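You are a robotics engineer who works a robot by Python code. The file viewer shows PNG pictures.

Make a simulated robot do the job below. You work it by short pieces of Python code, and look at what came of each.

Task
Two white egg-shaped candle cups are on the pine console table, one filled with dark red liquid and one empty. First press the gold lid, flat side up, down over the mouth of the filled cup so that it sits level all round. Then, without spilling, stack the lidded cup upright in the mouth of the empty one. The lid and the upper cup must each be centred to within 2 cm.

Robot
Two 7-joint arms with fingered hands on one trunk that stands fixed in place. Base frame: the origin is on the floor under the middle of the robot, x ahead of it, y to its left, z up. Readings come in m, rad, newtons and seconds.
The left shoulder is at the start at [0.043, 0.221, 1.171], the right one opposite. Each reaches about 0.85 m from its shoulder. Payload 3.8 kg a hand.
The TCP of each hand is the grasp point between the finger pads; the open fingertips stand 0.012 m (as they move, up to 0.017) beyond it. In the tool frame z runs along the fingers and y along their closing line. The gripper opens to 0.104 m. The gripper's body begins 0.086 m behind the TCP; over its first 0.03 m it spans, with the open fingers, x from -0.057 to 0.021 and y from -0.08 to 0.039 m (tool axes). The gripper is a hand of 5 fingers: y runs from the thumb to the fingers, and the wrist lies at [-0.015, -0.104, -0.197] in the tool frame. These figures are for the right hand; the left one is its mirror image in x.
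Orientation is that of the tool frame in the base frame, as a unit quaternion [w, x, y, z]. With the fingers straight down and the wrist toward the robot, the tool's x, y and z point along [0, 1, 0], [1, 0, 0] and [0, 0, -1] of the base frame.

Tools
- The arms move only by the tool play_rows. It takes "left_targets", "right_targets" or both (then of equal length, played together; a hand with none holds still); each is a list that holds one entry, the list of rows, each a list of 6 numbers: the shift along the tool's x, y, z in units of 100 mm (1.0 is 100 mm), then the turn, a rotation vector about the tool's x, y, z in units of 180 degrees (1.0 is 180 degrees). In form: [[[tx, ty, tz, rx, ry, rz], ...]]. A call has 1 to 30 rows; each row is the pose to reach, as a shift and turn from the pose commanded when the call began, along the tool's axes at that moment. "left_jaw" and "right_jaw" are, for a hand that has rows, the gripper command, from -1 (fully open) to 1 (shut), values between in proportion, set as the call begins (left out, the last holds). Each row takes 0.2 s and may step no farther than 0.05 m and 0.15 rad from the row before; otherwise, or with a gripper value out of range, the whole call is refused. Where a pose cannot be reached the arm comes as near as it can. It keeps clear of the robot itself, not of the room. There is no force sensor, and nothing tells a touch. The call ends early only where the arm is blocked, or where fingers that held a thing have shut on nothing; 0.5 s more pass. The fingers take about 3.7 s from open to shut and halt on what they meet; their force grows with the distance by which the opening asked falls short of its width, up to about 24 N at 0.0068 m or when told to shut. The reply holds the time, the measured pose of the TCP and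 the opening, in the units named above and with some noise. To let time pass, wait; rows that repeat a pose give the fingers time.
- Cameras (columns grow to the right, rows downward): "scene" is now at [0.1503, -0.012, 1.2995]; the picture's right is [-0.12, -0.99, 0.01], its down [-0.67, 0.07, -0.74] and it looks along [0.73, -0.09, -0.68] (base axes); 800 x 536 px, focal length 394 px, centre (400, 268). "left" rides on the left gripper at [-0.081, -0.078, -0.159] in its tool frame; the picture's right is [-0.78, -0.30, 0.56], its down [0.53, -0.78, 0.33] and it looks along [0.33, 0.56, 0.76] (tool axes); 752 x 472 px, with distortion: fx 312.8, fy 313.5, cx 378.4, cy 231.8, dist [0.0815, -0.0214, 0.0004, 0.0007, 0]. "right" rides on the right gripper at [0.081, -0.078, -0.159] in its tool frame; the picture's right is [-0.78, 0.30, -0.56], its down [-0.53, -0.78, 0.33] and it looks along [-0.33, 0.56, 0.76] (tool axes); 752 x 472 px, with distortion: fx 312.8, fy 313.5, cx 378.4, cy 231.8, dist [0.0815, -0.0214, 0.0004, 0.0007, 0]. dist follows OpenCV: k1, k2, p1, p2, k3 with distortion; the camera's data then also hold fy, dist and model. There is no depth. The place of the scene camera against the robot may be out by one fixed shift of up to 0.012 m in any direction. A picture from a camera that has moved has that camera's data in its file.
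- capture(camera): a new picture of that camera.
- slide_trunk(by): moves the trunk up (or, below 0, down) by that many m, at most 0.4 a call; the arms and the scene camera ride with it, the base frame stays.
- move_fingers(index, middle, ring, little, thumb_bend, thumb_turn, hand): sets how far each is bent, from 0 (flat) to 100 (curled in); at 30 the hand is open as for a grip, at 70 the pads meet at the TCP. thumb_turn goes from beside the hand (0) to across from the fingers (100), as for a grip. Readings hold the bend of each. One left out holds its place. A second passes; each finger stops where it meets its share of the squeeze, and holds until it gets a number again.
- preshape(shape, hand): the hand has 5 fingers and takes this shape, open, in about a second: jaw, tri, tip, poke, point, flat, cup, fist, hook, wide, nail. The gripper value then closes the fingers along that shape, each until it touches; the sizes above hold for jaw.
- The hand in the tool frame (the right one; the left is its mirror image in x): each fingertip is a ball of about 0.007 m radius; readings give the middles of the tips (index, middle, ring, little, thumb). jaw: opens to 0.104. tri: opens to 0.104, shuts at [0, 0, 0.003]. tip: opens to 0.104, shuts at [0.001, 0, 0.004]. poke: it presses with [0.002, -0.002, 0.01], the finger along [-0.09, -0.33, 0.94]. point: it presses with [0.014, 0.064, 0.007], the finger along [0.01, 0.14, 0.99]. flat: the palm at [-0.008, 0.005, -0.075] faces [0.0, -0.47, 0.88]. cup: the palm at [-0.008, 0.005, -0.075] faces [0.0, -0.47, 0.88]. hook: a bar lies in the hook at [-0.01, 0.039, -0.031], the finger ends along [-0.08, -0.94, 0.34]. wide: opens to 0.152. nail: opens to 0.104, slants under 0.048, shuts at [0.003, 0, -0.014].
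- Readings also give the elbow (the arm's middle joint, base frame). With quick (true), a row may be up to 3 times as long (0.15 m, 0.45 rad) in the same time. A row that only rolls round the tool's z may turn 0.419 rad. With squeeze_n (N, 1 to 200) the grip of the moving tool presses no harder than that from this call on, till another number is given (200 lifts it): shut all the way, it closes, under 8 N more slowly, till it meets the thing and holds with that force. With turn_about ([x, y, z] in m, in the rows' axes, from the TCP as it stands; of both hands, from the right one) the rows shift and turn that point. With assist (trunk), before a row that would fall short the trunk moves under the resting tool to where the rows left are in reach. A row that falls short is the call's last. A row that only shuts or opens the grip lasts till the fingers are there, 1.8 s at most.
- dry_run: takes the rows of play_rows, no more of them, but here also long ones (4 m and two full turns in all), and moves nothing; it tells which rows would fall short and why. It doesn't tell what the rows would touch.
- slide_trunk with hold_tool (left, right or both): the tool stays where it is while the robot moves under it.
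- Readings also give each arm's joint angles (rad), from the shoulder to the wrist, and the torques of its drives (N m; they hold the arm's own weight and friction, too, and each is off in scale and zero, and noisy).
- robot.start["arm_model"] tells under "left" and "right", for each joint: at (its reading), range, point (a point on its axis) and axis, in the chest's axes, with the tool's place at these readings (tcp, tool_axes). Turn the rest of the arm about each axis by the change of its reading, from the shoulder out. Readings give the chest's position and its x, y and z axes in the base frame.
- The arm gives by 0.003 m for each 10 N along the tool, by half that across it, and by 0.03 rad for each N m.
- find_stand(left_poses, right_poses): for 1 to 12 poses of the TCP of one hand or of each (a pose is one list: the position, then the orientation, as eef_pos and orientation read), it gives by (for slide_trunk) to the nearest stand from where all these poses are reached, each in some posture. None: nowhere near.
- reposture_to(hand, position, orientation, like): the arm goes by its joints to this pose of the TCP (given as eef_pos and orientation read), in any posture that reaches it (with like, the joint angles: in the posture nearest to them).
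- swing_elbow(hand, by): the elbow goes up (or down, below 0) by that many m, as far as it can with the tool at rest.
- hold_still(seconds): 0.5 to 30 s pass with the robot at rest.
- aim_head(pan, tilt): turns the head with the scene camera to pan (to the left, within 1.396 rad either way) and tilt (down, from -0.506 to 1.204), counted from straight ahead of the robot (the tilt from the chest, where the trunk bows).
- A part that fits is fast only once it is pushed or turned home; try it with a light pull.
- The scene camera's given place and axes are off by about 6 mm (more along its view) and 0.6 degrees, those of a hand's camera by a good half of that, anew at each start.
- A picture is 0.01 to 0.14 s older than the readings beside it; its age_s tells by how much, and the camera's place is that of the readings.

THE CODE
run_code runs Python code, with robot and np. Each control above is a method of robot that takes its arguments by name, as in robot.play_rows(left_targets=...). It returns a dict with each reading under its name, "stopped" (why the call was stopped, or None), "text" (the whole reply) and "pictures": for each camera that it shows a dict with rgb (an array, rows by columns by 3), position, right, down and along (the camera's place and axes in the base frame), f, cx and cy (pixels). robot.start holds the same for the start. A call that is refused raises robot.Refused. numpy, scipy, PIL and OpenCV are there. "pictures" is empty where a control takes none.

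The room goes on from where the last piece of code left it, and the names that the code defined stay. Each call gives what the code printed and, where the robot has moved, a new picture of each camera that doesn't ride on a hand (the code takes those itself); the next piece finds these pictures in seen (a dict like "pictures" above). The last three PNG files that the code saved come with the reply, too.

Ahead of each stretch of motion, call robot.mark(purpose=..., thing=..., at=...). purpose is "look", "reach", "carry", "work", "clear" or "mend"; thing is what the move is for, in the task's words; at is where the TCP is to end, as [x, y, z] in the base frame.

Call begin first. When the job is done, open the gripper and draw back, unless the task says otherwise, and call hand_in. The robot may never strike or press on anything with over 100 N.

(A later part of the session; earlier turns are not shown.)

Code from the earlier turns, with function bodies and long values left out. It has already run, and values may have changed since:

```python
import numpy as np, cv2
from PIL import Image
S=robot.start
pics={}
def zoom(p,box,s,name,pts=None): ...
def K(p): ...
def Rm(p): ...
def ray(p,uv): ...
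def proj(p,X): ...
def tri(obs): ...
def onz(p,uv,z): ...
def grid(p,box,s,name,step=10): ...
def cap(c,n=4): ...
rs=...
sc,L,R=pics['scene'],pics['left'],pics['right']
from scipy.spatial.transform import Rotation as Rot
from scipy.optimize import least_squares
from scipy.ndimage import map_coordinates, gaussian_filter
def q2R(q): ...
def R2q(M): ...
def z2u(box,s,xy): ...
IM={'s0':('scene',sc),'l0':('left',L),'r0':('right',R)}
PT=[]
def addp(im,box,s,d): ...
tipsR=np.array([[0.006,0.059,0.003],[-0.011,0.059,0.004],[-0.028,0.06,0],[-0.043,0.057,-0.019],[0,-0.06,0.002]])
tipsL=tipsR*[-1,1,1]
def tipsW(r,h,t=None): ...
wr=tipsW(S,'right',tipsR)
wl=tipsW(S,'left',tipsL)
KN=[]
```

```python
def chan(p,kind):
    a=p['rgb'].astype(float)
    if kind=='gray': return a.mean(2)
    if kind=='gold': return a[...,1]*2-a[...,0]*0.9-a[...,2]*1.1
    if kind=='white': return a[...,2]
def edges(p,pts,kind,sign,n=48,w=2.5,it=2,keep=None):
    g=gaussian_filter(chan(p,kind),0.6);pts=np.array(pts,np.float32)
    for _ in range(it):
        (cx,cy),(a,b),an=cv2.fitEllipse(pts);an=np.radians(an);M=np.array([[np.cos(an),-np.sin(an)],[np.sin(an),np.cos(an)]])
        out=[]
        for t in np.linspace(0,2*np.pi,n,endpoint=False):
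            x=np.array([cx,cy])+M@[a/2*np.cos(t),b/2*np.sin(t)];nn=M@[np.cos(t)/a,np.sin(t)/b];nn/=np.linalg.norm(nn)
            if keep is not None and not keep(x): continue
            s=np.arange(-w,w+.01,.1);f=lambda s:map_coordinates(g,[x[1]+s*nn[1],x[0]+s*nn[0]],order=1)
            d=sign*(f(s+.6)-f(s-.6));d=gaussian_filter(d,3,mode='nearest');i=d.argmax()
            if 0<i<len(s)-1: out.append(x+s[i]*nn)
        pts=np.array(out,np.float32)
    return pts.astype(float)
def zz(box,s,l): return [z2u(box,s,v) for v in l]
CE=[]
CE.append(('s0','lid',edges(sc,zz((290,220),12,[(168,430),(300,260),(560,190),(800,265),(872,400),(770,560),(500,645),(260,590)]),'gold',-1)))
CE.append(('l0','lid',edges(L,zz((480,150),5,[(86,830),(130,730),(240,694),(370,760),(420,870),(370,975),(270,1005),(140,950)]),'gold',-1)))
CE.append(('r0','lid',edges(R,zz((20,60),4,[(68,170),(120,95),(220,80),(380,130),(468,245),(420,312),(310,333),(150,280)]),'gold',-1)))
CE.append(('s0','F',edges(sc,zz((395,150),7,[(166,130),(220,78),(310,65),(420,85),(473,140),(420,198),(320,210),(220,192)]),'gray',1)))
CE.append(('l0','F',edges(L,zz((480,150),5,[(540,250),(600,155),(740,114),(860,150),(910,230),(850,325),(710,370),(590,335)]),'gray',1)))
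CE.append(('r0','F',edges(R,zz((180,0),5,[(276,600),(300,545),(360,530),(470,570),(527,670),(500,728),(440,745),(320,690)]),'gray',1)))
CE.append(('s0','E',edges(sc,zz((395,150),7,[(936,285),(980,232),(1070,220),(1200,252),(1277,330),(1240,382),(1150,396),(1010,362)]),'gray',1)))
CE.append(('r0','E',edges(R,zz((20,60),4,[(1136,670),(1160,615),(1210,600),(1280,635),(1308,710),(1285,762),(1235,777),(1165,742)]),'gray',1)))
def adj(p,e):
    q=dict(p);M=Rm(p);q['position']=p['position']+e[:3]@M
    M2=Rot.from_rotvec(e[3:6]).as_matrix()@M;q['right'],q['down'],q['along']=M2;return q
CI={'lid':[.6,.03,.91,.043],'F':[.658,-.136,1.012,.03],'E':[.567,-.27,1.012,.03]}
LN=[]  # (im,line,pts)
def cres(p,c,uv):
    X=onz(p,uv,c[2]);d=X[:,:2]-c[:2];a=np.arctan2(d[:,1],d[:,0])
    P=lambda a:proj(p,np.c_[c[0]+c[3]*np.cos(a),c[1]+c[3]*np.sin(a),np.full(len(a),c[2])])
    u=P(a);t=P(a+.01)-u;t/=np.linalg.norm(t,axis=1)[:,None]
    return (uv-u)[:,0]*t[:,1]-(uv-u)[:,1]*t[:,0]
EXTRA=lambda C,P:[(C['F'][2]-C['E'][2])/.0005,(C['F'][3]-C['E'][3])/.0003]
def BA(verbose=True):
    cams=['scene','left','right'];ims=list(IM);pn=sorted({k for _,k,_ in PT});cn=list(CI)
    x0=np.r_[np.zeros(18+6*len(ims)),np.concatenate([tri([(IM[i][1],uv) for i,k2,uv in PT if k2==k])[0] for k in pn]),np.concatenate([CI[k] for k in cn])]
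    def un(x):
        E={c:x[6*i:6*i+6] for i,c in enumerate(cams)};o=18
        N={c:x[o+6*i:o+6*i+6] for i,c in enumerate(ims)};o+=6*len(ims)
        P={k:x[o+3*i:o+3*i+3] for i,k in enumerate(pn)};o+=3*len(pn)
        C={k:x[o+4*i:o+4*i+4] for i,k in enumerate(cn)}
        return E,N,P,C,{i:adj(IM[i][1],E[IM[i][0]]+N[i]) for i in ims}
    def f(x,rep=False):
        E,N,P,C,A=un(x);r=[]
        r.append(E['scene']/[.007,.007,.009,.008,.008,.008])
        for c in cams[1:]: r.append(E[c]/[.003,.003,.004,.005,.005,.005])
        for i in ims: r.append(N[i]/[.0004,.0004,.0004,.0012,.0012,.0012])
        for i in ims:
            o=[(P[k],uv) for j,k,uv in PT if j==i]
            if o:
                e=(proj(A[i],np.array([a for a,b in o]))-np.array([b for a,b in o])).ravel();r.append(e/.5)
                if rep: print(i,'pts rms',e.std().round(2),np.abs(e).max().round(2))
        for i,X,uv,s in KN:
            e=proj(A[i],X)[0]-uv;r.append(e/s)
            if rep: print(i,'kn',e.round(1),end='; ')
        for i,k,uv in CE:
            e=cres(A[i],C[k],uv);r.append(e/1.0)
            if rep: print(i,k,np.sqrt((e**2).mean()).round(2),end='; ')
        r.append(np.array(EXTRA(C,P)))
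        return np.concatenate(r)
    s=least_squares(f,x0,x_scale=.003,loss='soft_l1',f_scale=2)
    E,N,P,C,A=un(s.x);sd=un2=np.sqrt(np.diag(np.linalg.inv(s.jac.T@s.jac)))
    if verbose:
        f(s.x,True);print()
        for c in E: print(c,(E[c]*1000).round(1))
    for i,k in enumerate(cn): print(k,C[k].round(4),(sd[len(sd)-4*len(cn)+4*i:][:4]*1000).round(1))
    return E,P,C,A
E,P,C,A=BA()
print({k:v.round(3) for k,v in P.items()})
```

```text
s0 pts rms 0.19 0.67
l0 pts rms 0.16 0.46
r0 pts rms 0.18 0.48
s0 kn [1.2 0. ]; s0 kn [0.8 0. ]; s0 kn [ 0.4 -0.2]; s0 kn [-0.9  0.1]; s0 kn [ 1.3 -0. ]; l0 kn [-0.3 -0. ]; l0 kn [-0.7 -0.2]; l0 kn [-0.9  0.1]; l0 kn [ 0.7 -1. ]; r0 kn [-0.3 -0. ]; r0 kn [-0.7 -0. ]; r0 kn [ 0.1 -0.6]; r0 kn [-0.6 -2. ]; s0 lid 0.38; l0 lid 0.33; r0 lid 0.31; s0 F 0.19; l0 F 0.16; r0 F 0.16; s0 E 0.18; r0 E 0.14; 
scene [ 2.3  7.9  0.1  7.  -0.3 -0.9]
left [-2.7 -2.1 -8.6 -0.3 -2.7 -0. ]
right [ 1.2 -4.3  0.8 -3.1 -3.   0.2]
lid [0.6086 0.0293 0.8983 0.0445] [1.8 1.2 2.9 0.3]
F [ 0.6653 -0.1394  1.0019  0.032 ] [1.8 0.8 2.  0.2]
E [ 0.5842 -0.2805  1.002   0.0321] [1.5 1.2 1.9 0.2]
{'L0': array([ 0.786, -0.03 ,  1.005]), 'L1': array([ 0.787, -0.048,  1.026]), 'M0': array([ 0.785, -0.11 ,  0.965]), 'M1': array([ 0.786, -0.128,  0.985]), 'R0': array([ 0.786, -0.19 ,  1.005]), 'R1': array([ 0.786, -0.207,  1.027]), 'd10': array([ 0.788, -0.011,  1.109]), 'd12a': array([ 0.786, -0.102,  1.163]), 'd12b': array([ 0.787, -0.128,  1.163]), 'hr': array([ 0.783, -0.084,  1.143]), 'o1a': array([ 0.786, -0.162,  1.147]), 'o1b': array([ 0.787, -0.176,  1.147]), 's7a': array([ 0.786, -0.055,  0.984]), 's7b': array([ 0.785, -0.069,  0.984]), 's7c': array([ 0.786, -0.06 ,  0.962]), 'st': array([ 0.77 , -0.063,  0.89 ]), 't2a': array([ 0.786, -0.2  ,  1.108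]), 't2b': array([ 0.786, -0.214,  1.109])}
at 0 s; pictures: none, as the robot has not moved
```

```python
# lid bottom
for im,box,s,l in [('s0',(290,220),12,[(260,670),(380,720),(500,738),(640,715),(780,640)]),('r0',(20,60),4,[(200,335),(300,360),(400,345),(450,305)])]:
    uv=np.array(zz(box,s,l))
    f=lambda z:cres(A[im],np.r_[C['lid'][:2],z[0],C['lid'][3]+.0005],uv)
    o=least_squares(f,[.88]);print(im,o.x,o.fun.round(1))
# profile by silhouettes: largest radius at each height which stays inside
def sil(p,box,thr):
    a=zoom(p,box,6,None).astype(float);m=((a[...,2]/a[...,0].clip(1)>thr)).astype(np.uint8);return m
silE=np.array(zz((395,150),7,[(932,252),(880,310),(825,378),(780,480),(752,560),(750,620),(757,690),(785,745),(850,795),(940,835),(1040,846),(1130,832),(1190,795),(1240,735),(1285,670),(1300,590),(1318,490),(1312,410),(1298,320),(1230,245),(1080,208),(980,218)]))
silF=np.array(zz((395,150),7,[(160,115),(125,175),(85,250),(65,330),(56,400),(62,470),(80,540),(115,590),(200,630),(300,648),(400,628),(470,585),(505,520),(540,445),(541,370),(538,290),(510,200),(480,125),(420,75),(310,55),(210,70)]))
th=np.linspace(0,2*np.pi,90)
for z in np.arange(.884,1.004,.006):
    o=[]
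    for k,s in (('E',silE),('F',silF)):
        best=0
        for r in np.arange(.005,.07,.0005):
            uv=proj(A['s0'],np.c_[C[k][0]+r*np.cos(th),C[k][1]+r*np.sin(th),np.full(90,z)])
            if min(cv2.pointPolygonTest(s.astype(np.float32),(float(u),float(v)),True) for u,v in uv)>-.4: best=r
        o.append(round(best,4))
    print(round(z,3),o)
print('table edge',onz(A['s0'],[(44,318),(400,289),(790,259),(690,158),(200,182)],.883).round(3))
for n,uv in dict(b1=(165,226),b2=(266,179),b3=(600,174),b4=(745,196)).items(): print(n,onz(A['s0'],[uv],.883+.055).round(3))
# clock rim
print(tri([(A['s0'],(260,146.5)),(A['l0'],(399.7,249))]))
```

```text
s0 [0.88490147] [-0.2  0.  -0.3 -0.1  0.6]
r0 [0.88596845] [-0.5 -0.9  0.2  1.8]
0.884 [np.float64(0.0285), np.float64(0.027)]
0.89 [np.float64(0.035), np.float64(0.034)]
0.896 [np.float64(0.042), np.float64(0.0415)]
0.902 [np.float64(0.048), np.float64(0.0475)]
0.908 [np.float64(0.0505), np.float64(0.05)]
0.914 [np.float64(0.052), np.float64(0.0515)]
0.92 [np.float64(0.0535), np.float64(0.053)]
0.926 [np.float64(0.0545), np.float64(0.0545)]
0.932 [np.float64(0.0545), np.float64(0.0555)]
0.938 [np.float64(0.054), np.float64(0.0555)]
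0.944 [np.float64(0.0535), np.float64(0.0545)]
0.95 [np.float64(0.0525), np.float64(0.054)]
0.956 [np.float64(0.0515), np.float64(0.053)]
0.962 [np.float64(0.051), np.float64(0.052)]
0.968 [np.float64(0.05), np.float64(0.0505)]
0.974 [np.float64(0.048), np.float64(0.048)]
0.98 [np.float64(0.0455), np.float64(0.0455)]
0.986 [np.float64(0.043), np.float64(0.043)]
0.992 [np.float64(0.0405), np.float64(0.04)]
0.998 [np.float64(0.0375), np.float64(0.037)]
table edge [[ 0.534  0.41   0.883]
 [ 0.538 -0.065  0.883]
 [ 0.539 -0.693  0.883]
 [ 0.874 -0.755  0.883]
 [ 0.871  0.293  0.883]]
b1 [[0.65  0.272 0.938]]
b2 [[0.773 0.142 0.938]]
b3 [[ 0.734 -0.451  0.938]]
b4 [[ 0.641 -0.661  0.938]]
(array([0.76959713, 0.1378823 , 0.99922553]), [array([-0., -0.]), array([ 0., -0.])])
at 0 s; pictures: none, as the robot has not moved
```

```python
def Rz(d): return Rot.from_euler('z',d,degrees=True).as_matrix()
DOWN=np.array([[0,1,0],[1,0,0],[0,0,-1.]]).T
CMD={h:(np.array(S[h+'_eef_pos']),q2R(S[h+'_orientation'])) for h in ('left','right')}
def rows_of(h,poses):
    p0,R0=CMD[h]
    return [[float(x) for x in np.r_[R0.T@(np.array(p)-p0)*10,Rot.from_matrix(R0.T@M).as_rotvec()/np.pi]] for p,M in poses]
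for yaw in (0,-20,-35,-50):
    M=Rz(yaw)@DOWN
    ps=[([.6086,.0293,.95],M),([.6086,.0293,.898],M),([.62,-.01,1.03],M),([.665,-.139,1.03],M),([.665,-.139,.995],M)]
    r=robot.dry_run(left_targets=[rows_of('left',ps)]);print(yaw,r['text'])
    print(robot.find_stand(left_poses=[list(p)+R2q(M) for p,M in ps])['text'])
```

```text
0 left hand would fall short: row 4 (row 4: joint 2 at its end (1 is at the shoulder); short by 0.005 m and 0.0 rad; another posture of the arm reaches the last pose; with assist the robot looks for a place from which the rows are in reach)
left fingertips at the last pose, as now bent (base frame): [[0.723, -0.145, 0.993], [0.724, -0.128, 0.992], [0.725, -0.111, 0.996], [0.722, -0.096, 1.015], [0.606, -0.139, 0.994]]
by: None
-20 every row is in reach
left fingertips at the last pose, as now bent (base frame): [[0.717, -0.164, 0.993], [0.724, -0.149, 0.992], [0.731, -0.133, 0.996], [0.733, -0.118, 1.015], [0.609, -0.119, 0.994]]
by: None
-35 every row is in reach
left fingertips at the last pose, as now bent (base frame): [[0.709, -0.177, 0.993], [0.72, -0.164, 0.992], [0.73, -0.15, 0.996], [0.736, -0.136, 1.015], [0.616, -0.105, 0.994]]
by: None
-50 left hand would fall short: row 4, 5 (row 4: the arm is stretched; short by 0.01 m and 0.0 rad; the last pose is in reach with the trunk moved by -0.05 m; with assist the robot looks for a place from which the rows are in reach)
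left fingertips at the last pose, as now bent (base frame): [[0.698, -0.187, 0.993], [0.711, -0.177, 0.992], [0.725, -0.167, 0.996], [0.735, -0.155, 1.015], [0.627, -0.094, 0.994]]
by: None
at 0 s; pictures: scene
```

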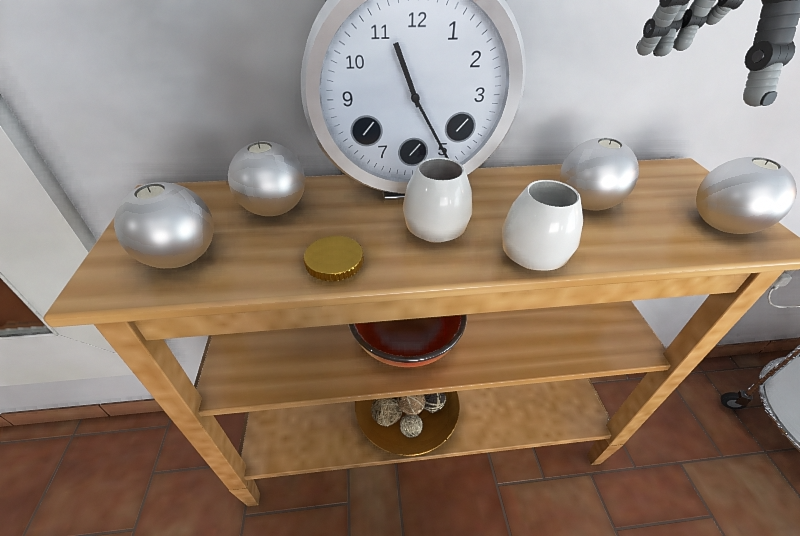

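```python
AM=S['arm_model']
def fk(h,q,r):
    m=AM[h];T=np.eye(4);J=[]
    for i in range(7):
        a=np.array(m['axis'][i]);a=a/np.linalg.norm(a);p=np.array(m['point'][i]);M=Rot.from_rotvec(a*(q[i]-m['at'][i])).as_matrix()
        J.append((T@np.r_[p,1])[:3]);X=np.eye(4);X[:3,:3]=M;X[:3,3]=p-M@p;T=T@X
    Cx=np.array(r['chest axes']).T;c=np.array(r['chest position'])
    return c+Cx@(T@np.r_[m['tcp'],1])[:3],Cx@T[:3,:3]@np.array(m['tool_axes']).T,c+np.array(J)@Cx.T
def ik(h,p,M,q0,r):
    rg=np.array(AM[h]['range'])
    def f(q):
        a,B,_=fk(h,q,r);return np.r_[(a-p)*10,Rot.from_matrix(B.T@M).as_rotvec()*2,(q-q0)*.01]
    s=least_squares(f,np.clip(q0,rg[:,0]+1e-3,rg[:,1]-1e-3),bounds=(rg[:,0],rg[:,1]));return s.x,np.linalg.norm(s.fun[:3])/10
print(fk('left',S['left_joint angles'],S)[0],fk('right',S['right_joint angles'],S)[0])
def side(yaw,pitch):
    z=np.array([np.cos(np.radians(pitch)),0,-np.sin(np.radians(pitch))]);y=np.array([0,-1.,0]);return Rz(yaw)@np.array([np.cross(y,z),y,z]).T
for h,ps in [('left',[([.6086,.0293,.898],Rz(-25)@DOWN),([.665,-.139,1.03],Rz(-25)@DOWN),([.665,-.139,1.0],Rz(-25)@DOWN)]),
  ('right',[([.6086,.0293,.898],Rz(20)@DOWN),([.665,-.139,1.03],Rz(20)@DOWN),([.56,-.1,1.0],side(-5,25)),([.665,-.139,.936],side(-5,25)),([.665,-.139,1.07],side(-5,25)),([.584,-.28,1.05],side(10,25))])]:
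    q=np.array(S[h+'_joint angles'])
    for p,M in ps:
        q,e=ik(h,np.array(p),M,q,S);J=fk(h,q,S)[2];print(h,p,q.round(2),round(e,4),'elbow',J[3].round(2),'wrist',J[5].round(2))
    print(robot.dry_run(**{h+'_targets':[rows_of(h,ps)]})['text'])
    for p,M in ps: print(robot.find_stand(**{h+'_poses':[list(p)+R2q(M)]})['text'],end='; ')
    print()
for dx in (.01,.02,.03):
    print(dx,robot.dry_run(left_targets=[rows_of('left',[([.6086,.0293,.898],Rz(-25)@DOWN),([.665+dx,-.139-dx/2,1.03],Rz(-25)@DOWN)])])['text'][:230])
```

```text
[0.58990725 0.06031115 1.26515186] [ 0.44001854 -0.27580172  1.20658543]
left [0.6086, 0.0293, 0.898] [ 1.12  0.39 -0.99  1.46  0.74 -1.21  0.42] 0.0 elbow [0.29 0.31 1.04] wrist [0.52 0.09 1.1 ]
left [0.665, -0.139, 1.03] [ 1.62 -0.31 -0.95  0.48  0.79 -1.17  0.28] 0.0 elbow [0.31 0.11 1.17] wrist [ 0.58 -0.08  1.23]
left [0.665, -0.139, 1.0] [ 1.56 -0.29 -0.98  0.52  0.77 -1.13  0.3 ] 0.0 elbow [0.32 0.11 1.15] wrist [ 0.58 -0.08  1.2 ]
every row is in reach
left fingertips at the last pose, as now bent (base frame): [[0.715, -0.169, 0.998], [0.723, -0.154, 0.997], [0.731, -0.139, 1.001], [0.735, -0.124, 1.02], [0.611, -0.114, 0.999]]
by: 0.0; by: None; by: None; 
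right [0.6086, 0.0293, 0.898] [ 1.16  0.24 -1.05  1.36  0.63 -1.25  0.59] 0.0 elbow [ 0.3  -0.26  1.04] wrist [ 0.52 -0.02  1.1 ]
right [0.665, -0.139, 1.03] [ 1.35  0.47 -0.82  1.28  0.93 -1.38  0.21] 0.0 elbow [ 0.3  -0.33  1.1 ] wrist [ 0.57 -0.19  1.23]
right [0.56, -0.1, 1.0] [ 0.77  0.18 -0.95  1.81 -0.68 -2.01  2.54] 0.0 elbow [ 0.23 -0.25  0.95] wrist [0.38 0.02 1.07]
right [0.665, -0.139, 0.936] [ 0.85  0.16 -0.87  1.37 -0.6  -1.65  2.7 ] 0.0 elbow [ 0.25 -0.24  0.97] wrist [ 0.49 -0.02  1.01]
right [0.665, -0.139, 1.07] [ 1.02  0.15 -0.8   1.52 -0.53 -1.82  2.45] 0.0 elbow [ 0.29 -0.24  1.01] wrist [ 0.49 -0.02  1.14]
right [0.584, -0.28, 1.05] [ 0.54  0.73 -0.44  2.16 -0.18 -1.53  2.32] 0.0 elbow [ 0.16 -0.41  0.98] wrist [ 0.38 -0.21  1.12]
every row is in reach
right fingertips at the last pose, as now bent (base frame): [[0.599, -0.335, 1.054], [0.593, -0.337, 1.038], [0.582, -0.339, 1.025], [0.559, -0.341, 1.019], [0.575, -0.221, 1.049]]
by: -0.1; by: -0.1; by: 0.0; by: -0.1; by: 0.0; by: 0.0; 
0.01 left hand would fall short: row 2 (row 2: joint 2 at its end (1 is at the shoulder); short by 0.004 m and 0.0 rad; the last pose is in reach with the trunk moved by -0.05 m; with assist the robot looks for a place from which the r
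0.02 left hand would fall short: row 2 (row 2: joint 2 at its end (1 is at the shoulder); short by 0.021 m and 0.0 rad; no clear posture reaches the last pose from here; it does with the tool turned by [-0.227, -0.471, 0.0] rad about t
0.03 left hand would fall short: row 2 (row 2: joint 2 at its end (1 is at the shoulder); short by 0.036 m and 0.0 rad; no clear posture reaches the last pose from here; it does with the tool turned by [-0.227, -0.471, 0.0] rad about t
at 0 s; pictures: scene
```

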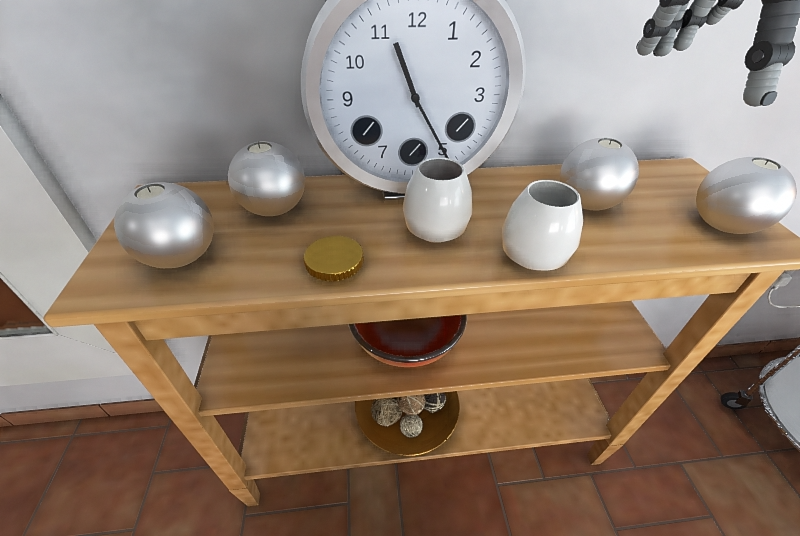

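```python
from scipy.spatial.transform import Slerp
from math import comb
def bez(P,t):
    P=np.array(P,float);n=len(P)-1;return sum(comb(n,i)*(1-t)**(n-i)*t**i*P[i] for i in range(n+1))
def path(h,ctrl,M1=None,n=10,r0=0,r1=1,start=None):
    p0,M0=start or CMD[h];M1=M0 if M1 is None else M1;Pn=[p0]+list(ctrl)
    ts=np.linspace(0,1,300);X=np.array([bez(Pn,t) for t in ts]);s=np.r_[0,np.cumsum(np.linalg.norm(np.diff(X,axis=0),axis=1))];s/=max(s[-1],1e-9)
    sl=Slerp([0,1],Rot.from_matrix([M0,M1]));out=[]
    for i in range(1,n+1):
        u=i/n;u=.3*u+.7*(u*u*(3-2*u));out.append((bez(Pn,np.interp(u,s,ts)),sl(np.clip((u-r0)/(r1-r0),0,1)).as_matrix()))
    return out
def steps(h,ps):
    a=[CMD[h]]+ps;return max(np.linalg.norm(a[i+1][0]-a[i][0]) for i in range(len(ps))).round(4),round(max(Rot.from_matrix(a[i][1].T@a[i+1][1]).magnitude() for i in range(len(ps))),3)
LAST=S
def rep(r,h='right'):
    p,M=CMD[h]
    print('t',r['time'],'stopped',r['stopped'],'pos',r[h+'_eef_pos'],'err mm',((np.array(r[h+'_eef_pos'])-p)*1000).round(1),'rot mrad',(Rot.from_matrix(q2R(r[h+'_orientation'])@M.T).as_rotvec()*1000).round(0),'open',r[h+'_opening'])
    print(' q',r[h+'_joint angles'],'tau',r[h+'_joint torques'],'chest',r['chest position']);print(' bend',r[h+'_bend'],'tips',r[h+'_fingertips'])
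def play(ps,h='right',jaw=None,**kw):
    global LAST
    a={h+'_targets':[rows_of(h,ps)]}
    if jaw is not None: a[h+'_jaw']=jaw
    r=robot.play_rows(**a,**kw);CMD[h]=(np.array(ps[-1][0],float),ps[-1][1]);LAST=r;rep(r,h)
    if r['stopped']: print(r['text'])
    return r
tg=np.array([.6086,.0305,.945])
ps=path('right',[[.53,-.11,1.15],[.6086,.0305,1.09],tg],DOWN,n=14);print(steps('right',ps))
print(robot.dry_run(right_targets=[rows_of('right',ps)])['text'][:200])
robot.mark(purpose='reach',thing='gold lid',at=[.6086,.0305,.898])
r=robot.preshape(shape='tri',hand='right');rep(r)
r=play(ps)
R1,_=cap('right',3);s1,_=cap('scene',3);L1,_=cap('left',3);rd1=r
Image.fromarray(R1['rgb']).save('r.png');Image.fromarray(L1['rgb']).save('l.png')
```

```text
(np.float64(0.045), 0.0)
every row is in reach
right fingertips at the last pose, as now bent (base frame): [[0.666, 0.038, 0.943], [0.667, 0.021, 0.942], [0.667, 0.004, 0.946], [0.665, -0.011, 0.965], [0.549, 0.032, 0.944]]
t 0.9 stopped None pos [0.441, -0.277, 1.2058] err mm [0.  0.1 0. ] rot mrad [0. 0. 0.] open 0.1021
 q [1.388, 0.99, -0.424, 2.023, 1.248, -2.011, 0.679] tau [13.91, 2.22, 4.08, -0.07, -0.55, 0.56, -0.1] chest [0.0032, 0.0008, 1.1767]
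 bend [31.0, 30.0, 92.0, 92.0, 30.0, 97.0] tips [[0.0084, 0.0578, 0.0028], [-0.0085, 0.059, 0.0043], [-0.0254, -0.0085, -0.0494], [-0.0379, -0.0088, -0.0553], [-0.0003, -0.0596, 0.0027]]
t 4.2 stopped None pos [0.6093, 0.0315, 0.9453] err mm [0.7 1.  0.3] rot mrad [0. 3. 0.] open 0.1021
 q [1.417, 0.22, -1.293, 1.36, 0.7, -1.41, 1.084] tau [21.11, -0.32, 5.81, 3.58, -0.86, 0.28, -0.03] chest [0.0033, 0.0009, 1.177]
 bend [31.0, 30.0, 95.0, 96.0, 30.0, 97.0] tips [[0.0084, 0.0578, 0.0028], [-0.0085, 0.059, 0.0043], [-0.0251, -0.0072, -0.0556], [-0.0369, -0.0072, -0.0628], [-0.0001, -0.0599, 0.0025]]
at 4 s; pictures: scene, r.png, l.png
```

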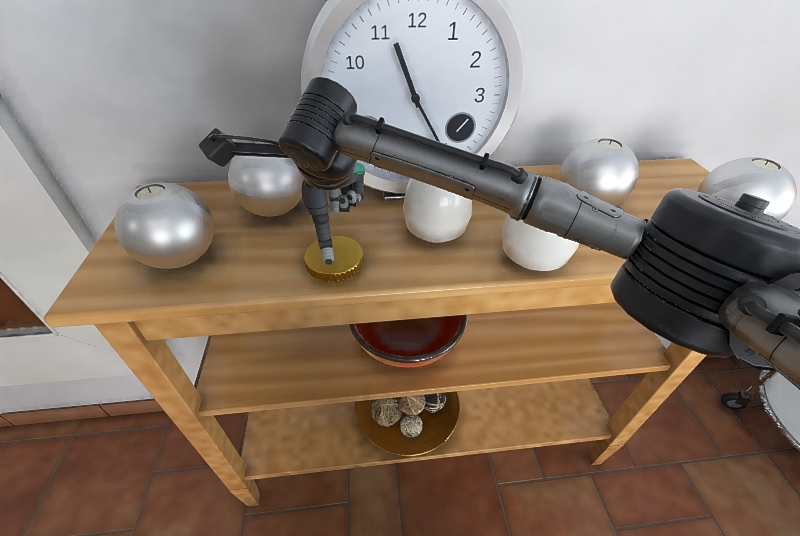

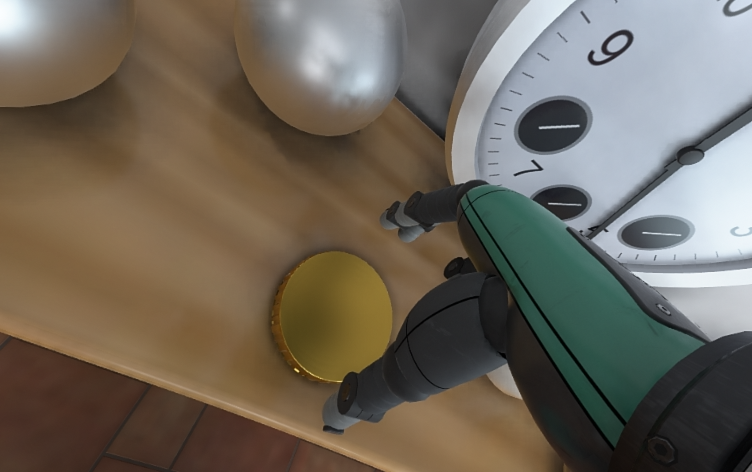

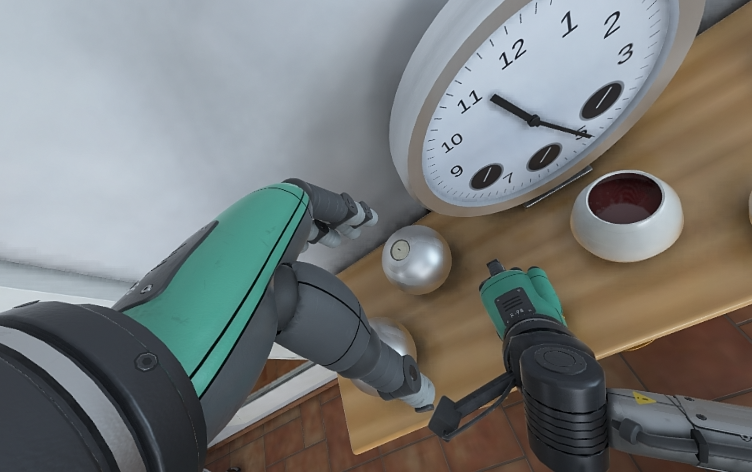

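```python
th=np.linspace(0,2*np.pi,90)
def circ(c,dz=0,r=None): 
    r=c[3] if r is None else r
    return np.c_[c[0]+r*np.cos(th),c[1]+r*np.sin(th),np.full(90,c[2]+dz)]
a1=adj(R1,E['right'])
zoom(R1,(255,235,415,445),5,'r.png',[(proj(a1,circ(C['lid'])),(255,0,0)),(proj(a1,circ(C['lid'],-.0135)),(0,0,255))])
grid(R1,(490,10,752,270),4,'r2.png')
zoom(s1,(290,170,380,295),8,'s.png',[(proj(adj(s1,E['scene']),tipsW(rd1,'right')),(255,0,0))])
print({k:((proj(a1,P[k])[0]-[490,10]+.5)*4).round() for k in P})
```

```text
{'L0': array([187., 479.]), 'L1': array([350., 471.]), 'M0': array([229., 781.]), 'M1': array([359., 786.]), 'R0': array([602., 897.]), 'R1': array([759., 907.]), 'd10': array([859., -95.]), 'd12a': array([1712.,  115.]), 'd12b': array([1752.,  256.]), 'hr': array([1467.,  126.]), 'o1a': array([1642.,  481.]), 'o1b': array([1662.,  539.]), 's7a': array([163., 606.]), 's7b': array([206., 646.]), 's7c': array([ 90., 667.]), 'st': array([-137.,  834.]), 't2a': array([1338.,  738.]), 't2b': array([1372.,  784.])}
at 4 s; pictures: r.png, r2.png, s.png
```

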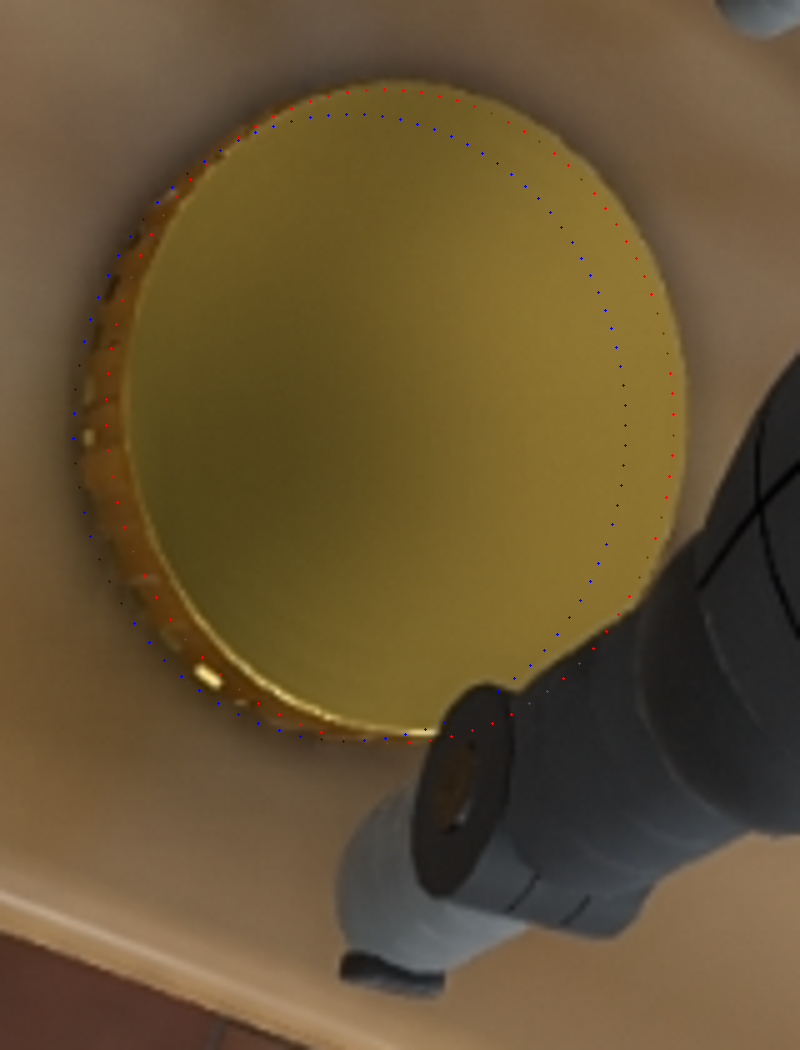

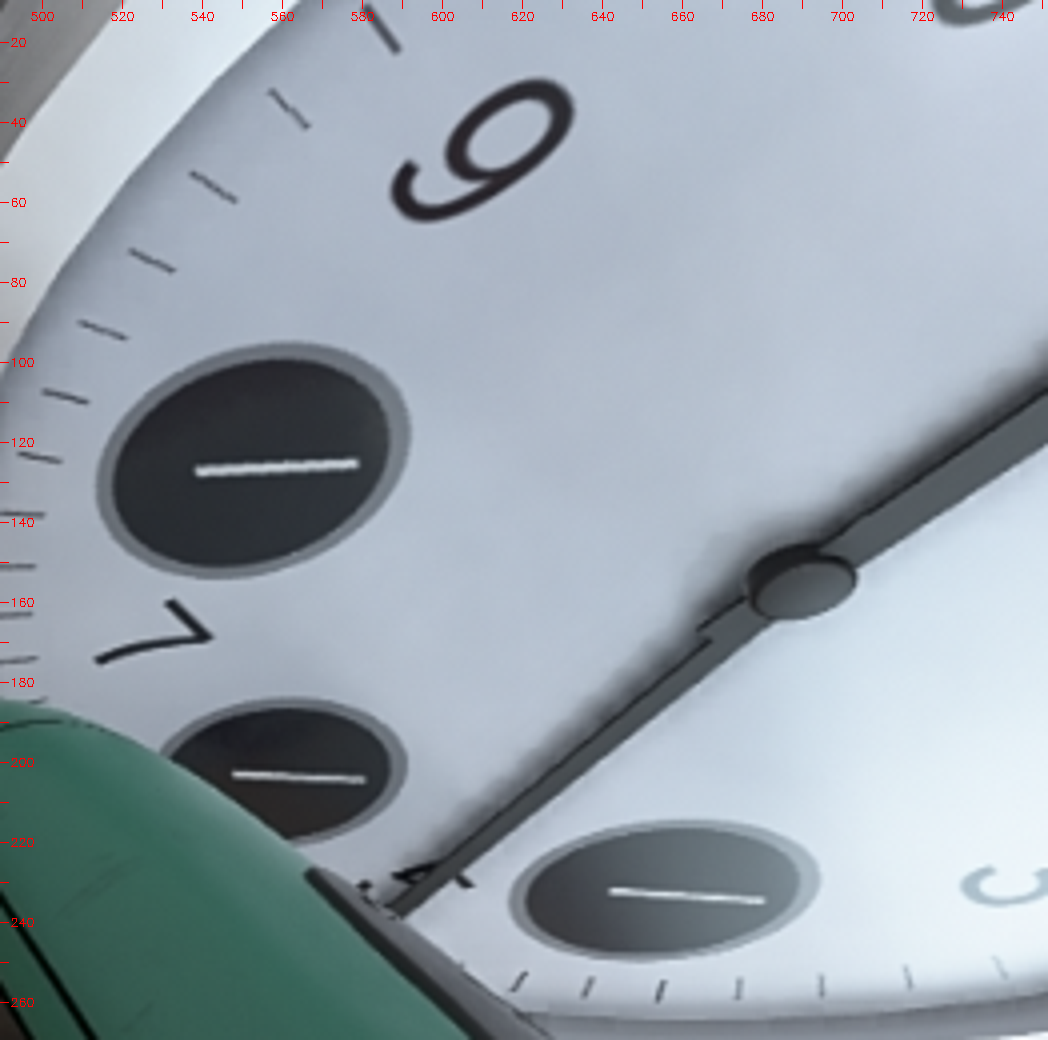

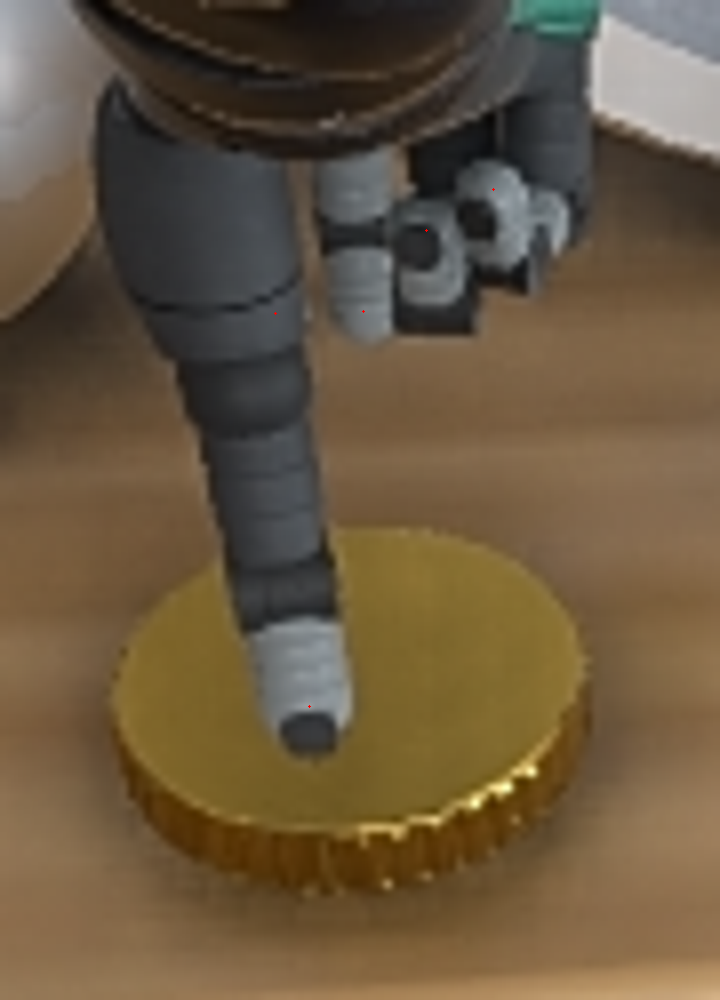

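```python
IM['r1']=('right',R1)
addp('r1',(490,10),4,dict(L0=(196,472),L1=(358,463),M0=(233,774),M1=(365,780),R0=(609,890),R1=(765,901),s7a=(168,601),s7b=(211,638),s7c=(97,661)))
lp=np.array(zz((255,235),5,[(123,400),(138,285),(180,195),(250,125),(330,87),(400,79),(480,93),(560,138),(630,215),(672,305),(687,410),(678,505),(655,575),(420,738),(330,722),(250,680),(180,605),(138,510)]))
CE.append(('r1','lid',lp));CE.append(('r1','lid',edges(R1,lp,'gold',-1,w=1.5,it=1,keep=lambda x:x[1]<345 and x[0]>310)))
w1=tipsW(rd1,'right');IM['s1']=('scene',s1)
KN.append(('s1',w1[4],z2u((290,170),8,(307,705)),1.0));KN.append(('s1',w1[1],z2u((290,170),8,(362,312)),1.0))
CE.append(('s1','lid',CE[0][2]))
for i,k,uv in list(PT):
    if i=='s0' and k in('o1a','t2a','d12a','d10','R0','R1'): PT.append(('s1',k,uv))
E,P,C,A=BA()
uv=np.array(zz((255,235),5,[(82,440),(90,340),(118,255),(100,540),(140,615),(200,685),(280,730)]))
for dr in (0,.0005,.001): print(dr,least_squares(lambda z:cres(A['r1'],np.r_[C['lid'][:2],z[0],C['lid'][3]+dr],uv),[.88]).x)
```

```text
s0 pts rms 0.19 0.65
l0 pts rms 0.17 0.52
r0 pts rms 0.18 0.5
r1 pts rms 0.09 0.24
s1 pts rms 0.15 0.35
s0 kn [1.2 0.2]; s0 kn [0.9 0.2]; s0 kn [ 0.5 -0.1]; s0 kn [-0.9  0.1]; s0 kn [1.7 0.2]; l0 kn [-0.4  0.3]; l0 kn [-0.8  0.1]; l0 kn [-0.9  0.4]; l0 kn [ 0.3 -1.1]; r0 kn [ 0.1 -0.5]; r0 kn [-0.3 -0.5]; r0 kn [ 0.6 -1.1]; r0 kn [ 0.7 -2.5]; s1 kn [-0.1  0.7]; s1 kn [-0.2  0.3]; s0 lid 0.4; l0 lid 0.32; r0 lid 0.37; s0 F 0.19; l0 F 0.16; r0 F 0.17; s0 E 0.18; r0 E 0.14; r1 lid 0.47; r1 lid 0.12; s1 lid 0.38; 
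scene [ 2.6  7.1  0.8  6.9 -0.1 -2.7]
left [-2.3 -1.8 -9.1 -2.2 -1.5 -0.1]
right [ 0.4 -3.7  0.8 -4.  -4.1 -2.5]
lid [0.6092 0.0289 0.8995 0.0445] [1.  0.7 1.1 0.1]
F [ 0.6654 -0.1396  1.0027  0.032 ] [1.  0.6 0.9 0.1]
E [ 0.5839 -0.2802  1.0027  0.032 ] [1.  0.7 0.9 0.2]
0 [0.88232641]
0.0005 [0.88430091]
0.001 [0.88627237]
at 4 s; pictures: none, as the robot has not moved
```

```python
tg=np.array([.6089,.0280,.8990])
r=play(path('right',[tg],n=5))
r=play([CMD['right']]*2,jaw=1,squeeze_n=20)
R2,_=cap('right',3);s2,_=cap('scene',3);rd2=r
a2=adj(R2,E['right'])
zoom(R2,(255,185,475,445),4,'r.png',[(proj(a2,circ(C['lid'])),(255,0,0))])
zoom(s2,(280,190,390,305),8,'s.png',[(proj(adj(s2,E['scene']),circ(C['lid'])),(255,0,0))]);
```

```text
t 5.7 stopped None pos [0.6085, 0.0298, 0.8982] err mm [-0.4  1.8 -0.8] rot mrad [-0.  3. -0.] open 0.1021
 q [1.346, 0.223, -1.323, 1.339, 0.639, -1.339, 1.105] tau [21.04, -1.09, 5.52, 3.83, -0.82, 0.24, -0.07] chest [0.0032, 0.0009, 1.177]
 bend [31.0, 30.0, 95.0, 96.0, 30.0, 97.0] tips [[0.0084, 0.0578, 0.0028], [-0.0085, 0.059, 0.0043], [-0.0251, -0.0072, -0.0556], [-0.0369, -0.0072, -0.0628], [-0.0001, -0.0599, 0.0025]]
t 7.5 stopped None pos [0.6086, 0.0297, 0.8984] err mm [-0.3  1.7 -0.6] rot mrad [-0.  3. -0.] open 0.0833
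 q [1.346, 0.223, -1.323, 1.339, 0.641, -1.339, 1.105] tau [20.91, -0.82, 5.54, 3.52, -0.84, 0.33, -0.11] chest [0.0032, 0.0009, 1.177]
 bend [38.0, 38.0, 99.0, 100.0, 40.0, 99.0] tips [[0.0094, 0.0491, 0.0036], [-0.0086, 0.0494, 0.0032], [-0.0249, -0.0071, -0.0617], [-0.0359, -0.0079, -0.0666], [-0.0001, -0.0487, 0.0033]]
at 8 s; pictures: scene, r.png, s.png
```

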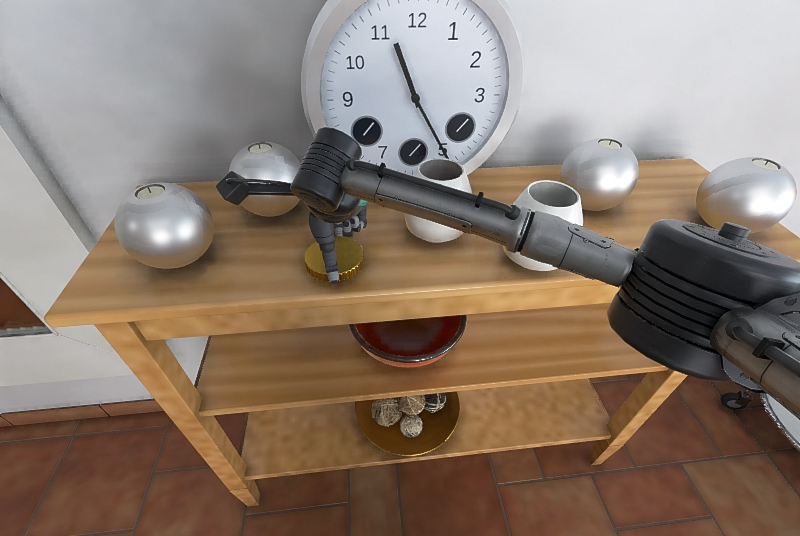

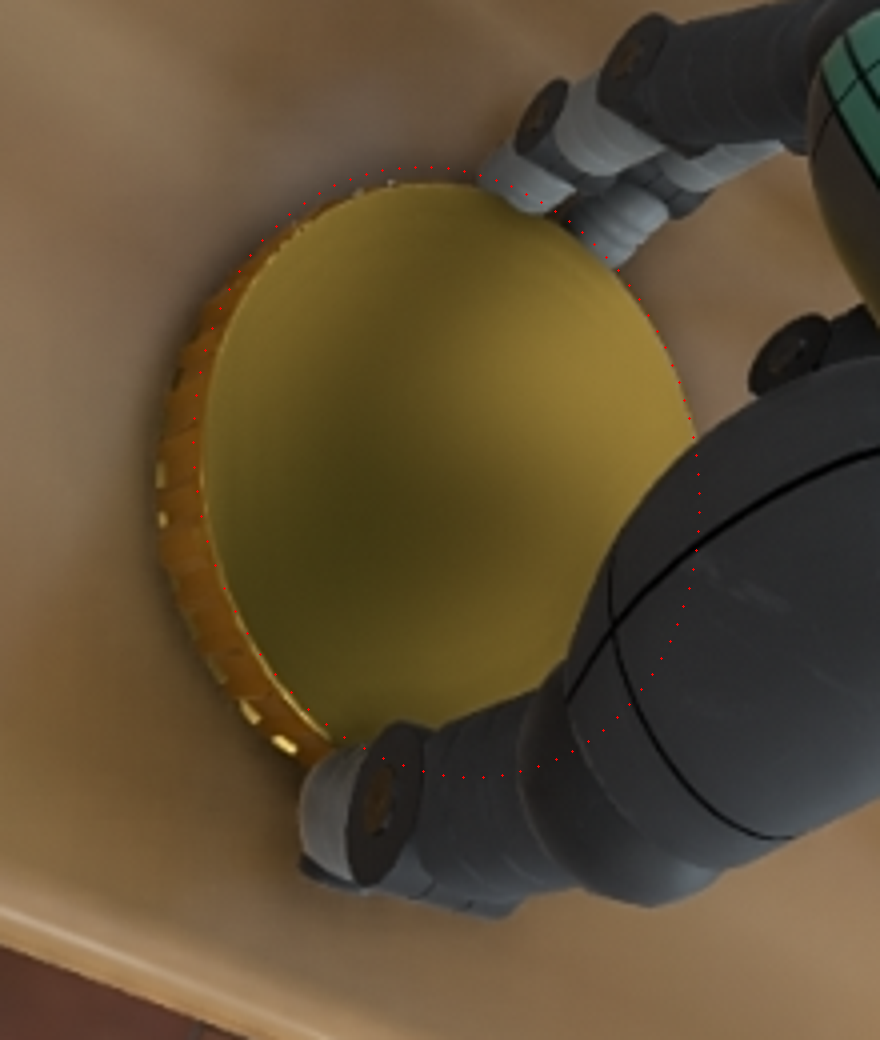

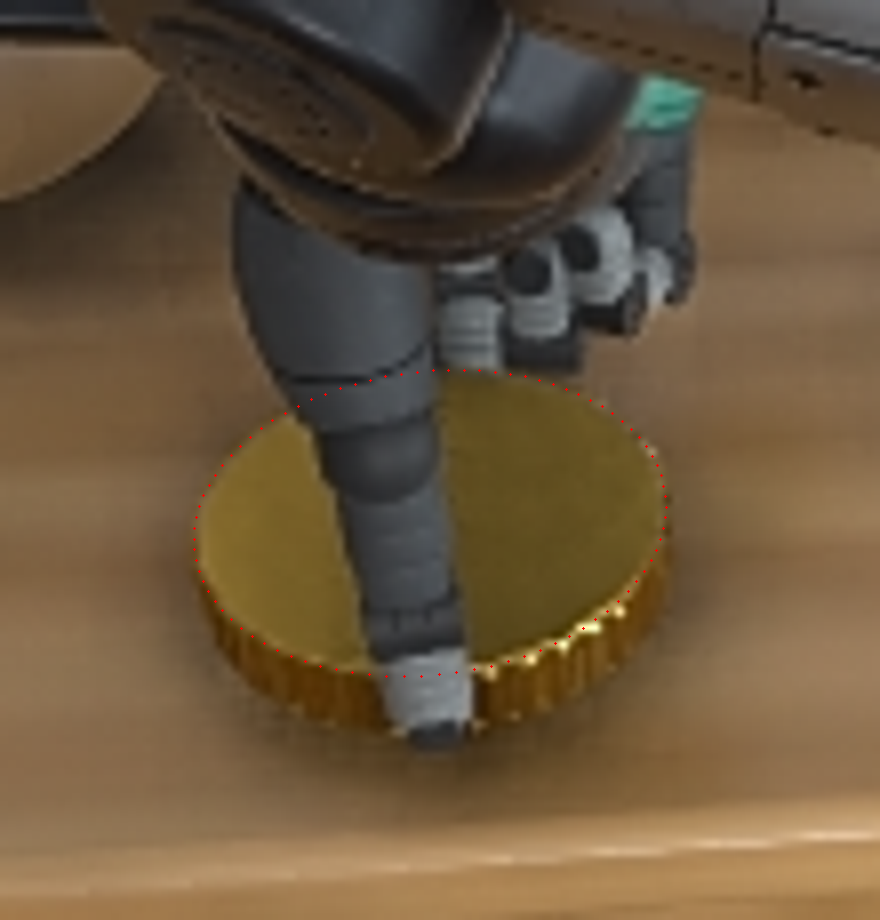

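```python
def tool(r,h='right'): return np.array(r[h+'_eef_pos']),q2R(r[h+'_orientation'])
for p,r in ((R,S),(R1,rd1),(R2,rd2)):
    t,M=tool(r);print((M.T@(p['position']-t)).round(4),(M.T@p['along']).round(4),(M.T@p['right']).round(4), 'fk',((fk('right',r['right_joint angles'],r)[0]-t)*1000).round(1))
lp2=np.array(zz((255,185),4,[(325,738),(280,690),(235,615),(208,530),(202,450),(212,365),(245,285),(300,226),(370,191),(440,183),(500,195),(570,232),(620,280),(665,350),(692,425)]))
o=least_squares(lambda c:cres(a2,np.r_[c,.0445],lp2),C['lid'][:3]);print(o.x,o.fun.round(1),o.x-tool(rd2)[0])
o=least_squares(lambda c:cres(a2,np.r_[c[:2],.8995,c[2]],lp2),[.6,.03,.044]);print(o.x,o.fun.round(1))
print(s2['position'],s1['position'],sc['position'])
```

```text
[ 0.0823 -0.0786 -0.1567] [-0.3331  0.5572  0.7606] [-0.7766  0.2954 -0.5565] fk [-1.   1.3  0.8]
[ 0.0806 -0.0783 -0.1575] [-0.333   0.5581  0.7601] [-0.7764  0.2951 -0.5569] fk [-1.4  1.5  0.6]
[ 0.0795 -0.0788 -0.1581] [-0.3339  0.558   0.7597] [-0.7763  0.2944 -0.5574] fk [-0.4  1.4  2.7]
[0.60758591 0.02693519 0.89918796] [-0.3  0.   0.2  0.2  0.4 -0.1 -0.6 -0.2  0.2  0.2  0.1 -0.1 -0.1 -0.
  0.1] [-0.00101409 -0.00276481  0.00078796]
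[0.6074401  0.02710007 0.0444123 ] [-0.3  0.   0.2  0.2  0.4 -0.1 -0.6 -0.2  0.2  0.2  0.1 -0.1 -0.1 -0.
  0.1]
[ 0.1502 -0.0118  1.2999] [ 0.1503 -0.0119  1.2999] [ 0.1503 -0.012   1.2995]
at 8 s; pictures: none, as the robot has not moved
```

```python
lid_cam=Rm(a2)@(np.array([.6075,.0270,.8994])-a2['position'])
PZ=np.array([.885,.890,.896,.902,.908,.92,.93,.944,.956,.968,.98,.992,1.003]);PR=np.array([.028,.034,.0415,.0475,.05,.053,.0545,.054,.052,.05,.0455,.040,.035])
def dcup(X,c,dz=0):
    X=np.atleast_2d(X);rr=np.linalg.norm(X[:,:2]-c[:2],axis=1);zs=np.linspace(.885,1.003,60);rs=np.interp(zs,PZ,PR)
    return np.sqrt(np.clip(rr[:,None]-rs,0,None)**2+(X[:,2,None]-zs-dz)**2).min(1)
lp_,lM=tool(S,'left');LH=lp_+np.r_[tipsL,[[0,-.05,-.05],[0,-.04,-.1],[0,.05,-.05],[-.081,-.078,-.159]]]@lM.T
ps=path('right',[[.614,-.005,.985],[.63,-.04,1.065],[.6654,-.1392,1.034]],Rz(-25)@DOWN,n=12,r0=.2);print(steps('right',ps))
for p,M in ps:
    w=p+M@[-.015,-.114,-.21];c=p+M@[.085,-.085,-.168]
    print(p.round(3),'cup',dcup(circ(np.r_[p,.046],-.014),C['F']).min().round(3),'wrist',(np.linalg.norm(LH-w,axis=1).min()-.055).round(3),'cam',(np.linalg.norm(LH-c,axis=1).min()-.035).round(3))
print(robot.dry_run(right_targets=[rows_of('right',ps)])['text'][:200])
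```

```text
(np.float64(0.0282), 0.061)
[0.609 0.024 0.908] cup 0.078 wrist 0.101 cam 0.157
[0.611 0.019 0.923] cup 0.069 wrist 0.09 cam 0.141
[0.613 0.011 0.942] cup 0.059 wrist 0.076 cam 0.12
[0.615 0.    0.964] cup 0.049 wrist 0.061 cam 0.097
[ 0.62  -0.013  0.987] cup 0.039 wrist 0.048 cam 0.074
[ 0.625 -0.03   1.009] cup 0.03 wrist 0.043 cam 0.053
[ 0.633 -0.05   1.027] cup 0.017 wrist 0.048 cam 0.042
[ 0.641 -0.073  1.037] cup 0.02 wrist 0.062 cam 0.046
[ 0.65  -0.096  1.041] cup 0.024 wrist 0.078 cam 0.05
[ 0.657 -0.116  1.04 ] cup 0.023 wrist 0.093 cam 0.054
[ 0.662 -0.13   1.037] cup 0.02 wrist 0.105 cam 0.061
[ 0.665 -0.139  1.034] cup 0.02 wrist 0.112 cam 0.067
every row is in reach
right fingertips at the last pose, as now bent (base frame): [[0.713, -0.151, 1.031], [0.706, -0.167, 1.031], [0.648, -0.158, 1.096], [0.643, -0.168, 1.101], [0.621, -0.117, 1.03
at 8 s; pictures: scene
```

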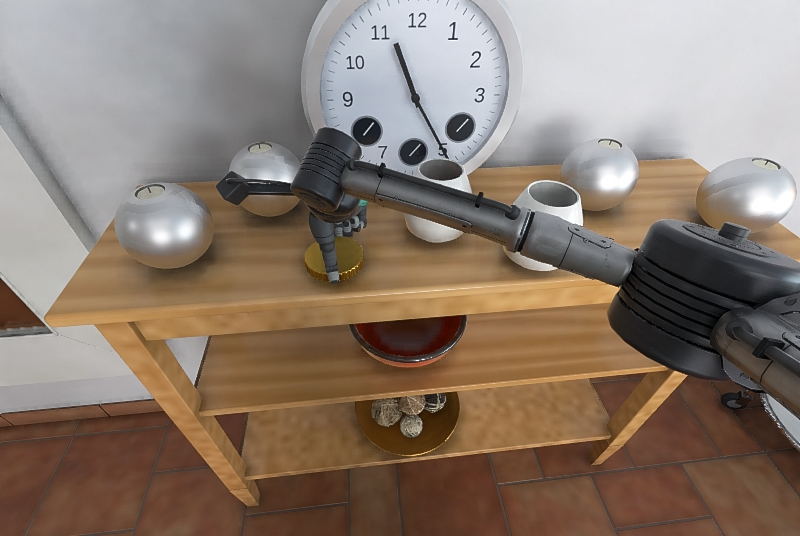

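```python
ps=path('right',[[.612,.003,.99],[.63,-.035,1.072],[.6654,-.1392,1.033]],Rz(-25)@DOWN,n=12,r0=.2)
robot.mark(purpose='carry',thing='gold lid',at=[.6654,-.1392,1.005])
r=play(ps)
R3,_=cap('right',3);s3,_=cap('scene',3);L3,_=cap('left',3);rd3=r
a3=adj(R3,E['right']);b3=adj(s3,E['scene']);c3=adj(L3,E['left'])
lid3=np.r_[a3['position']+lid_cam@Rm(a3),.0445];print(lid3)
def cupwire(c,dz=0): return np.concatenate([circ(np.r_[c[:2],z+dz,r]) for z,r in zip(PZ[[4,6,9,12]],PR[[4,6,9,12]])])
zoom(R3,(240,0,752,472),3,'r.png',[(proj(a3,circ(lid3)),(255,0,0)),(proj(a3,cupwire(C['F'])),(0,0,255)),(proj(a3,np.array(list(P.values()))),(255,0,0))])
zoom(s3,(385,105,495,250),8,'s.png',[(proj(b3,circ(lid3)),(255,0,0)),(proj(b3,circ(C['F'])),(0,0,255))])
Image.fromarray(L3['rgb']).save('l.png')
```

```text
t 10.4 stopped None pos [0.665, -0.1387, 1.0336] err mm [-0.4  0.5  0.6] rot mrad [ 3.  2. -3.] open 0.0833
 q [1.55, 0.41, -1.168, 1.258, 0.737, -1.602, 1.131] tau [22.09, 0.15, 5.03, 3.03, -1.02, 0.33, -0.1] chest [0.0032, 0.0007, 1.1742]
 bend [38.0, 38.0, 100.0, 100.0, 40.0, 99.0] tips [[0.0094, 0.0491, 0.0036], [-0.0086, 0.0494, 0.0032], [-0.0258, -0.0053, -0.0648], [-0.0375, -0.0063, -0.0708], [-0.0001, -0.0487, 0.0033]]
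[ 0.66492447 -0.13894032  1.03324195  0.0445    ]
at 10 s; pictures: scene, r.png, s.png, l.png
```

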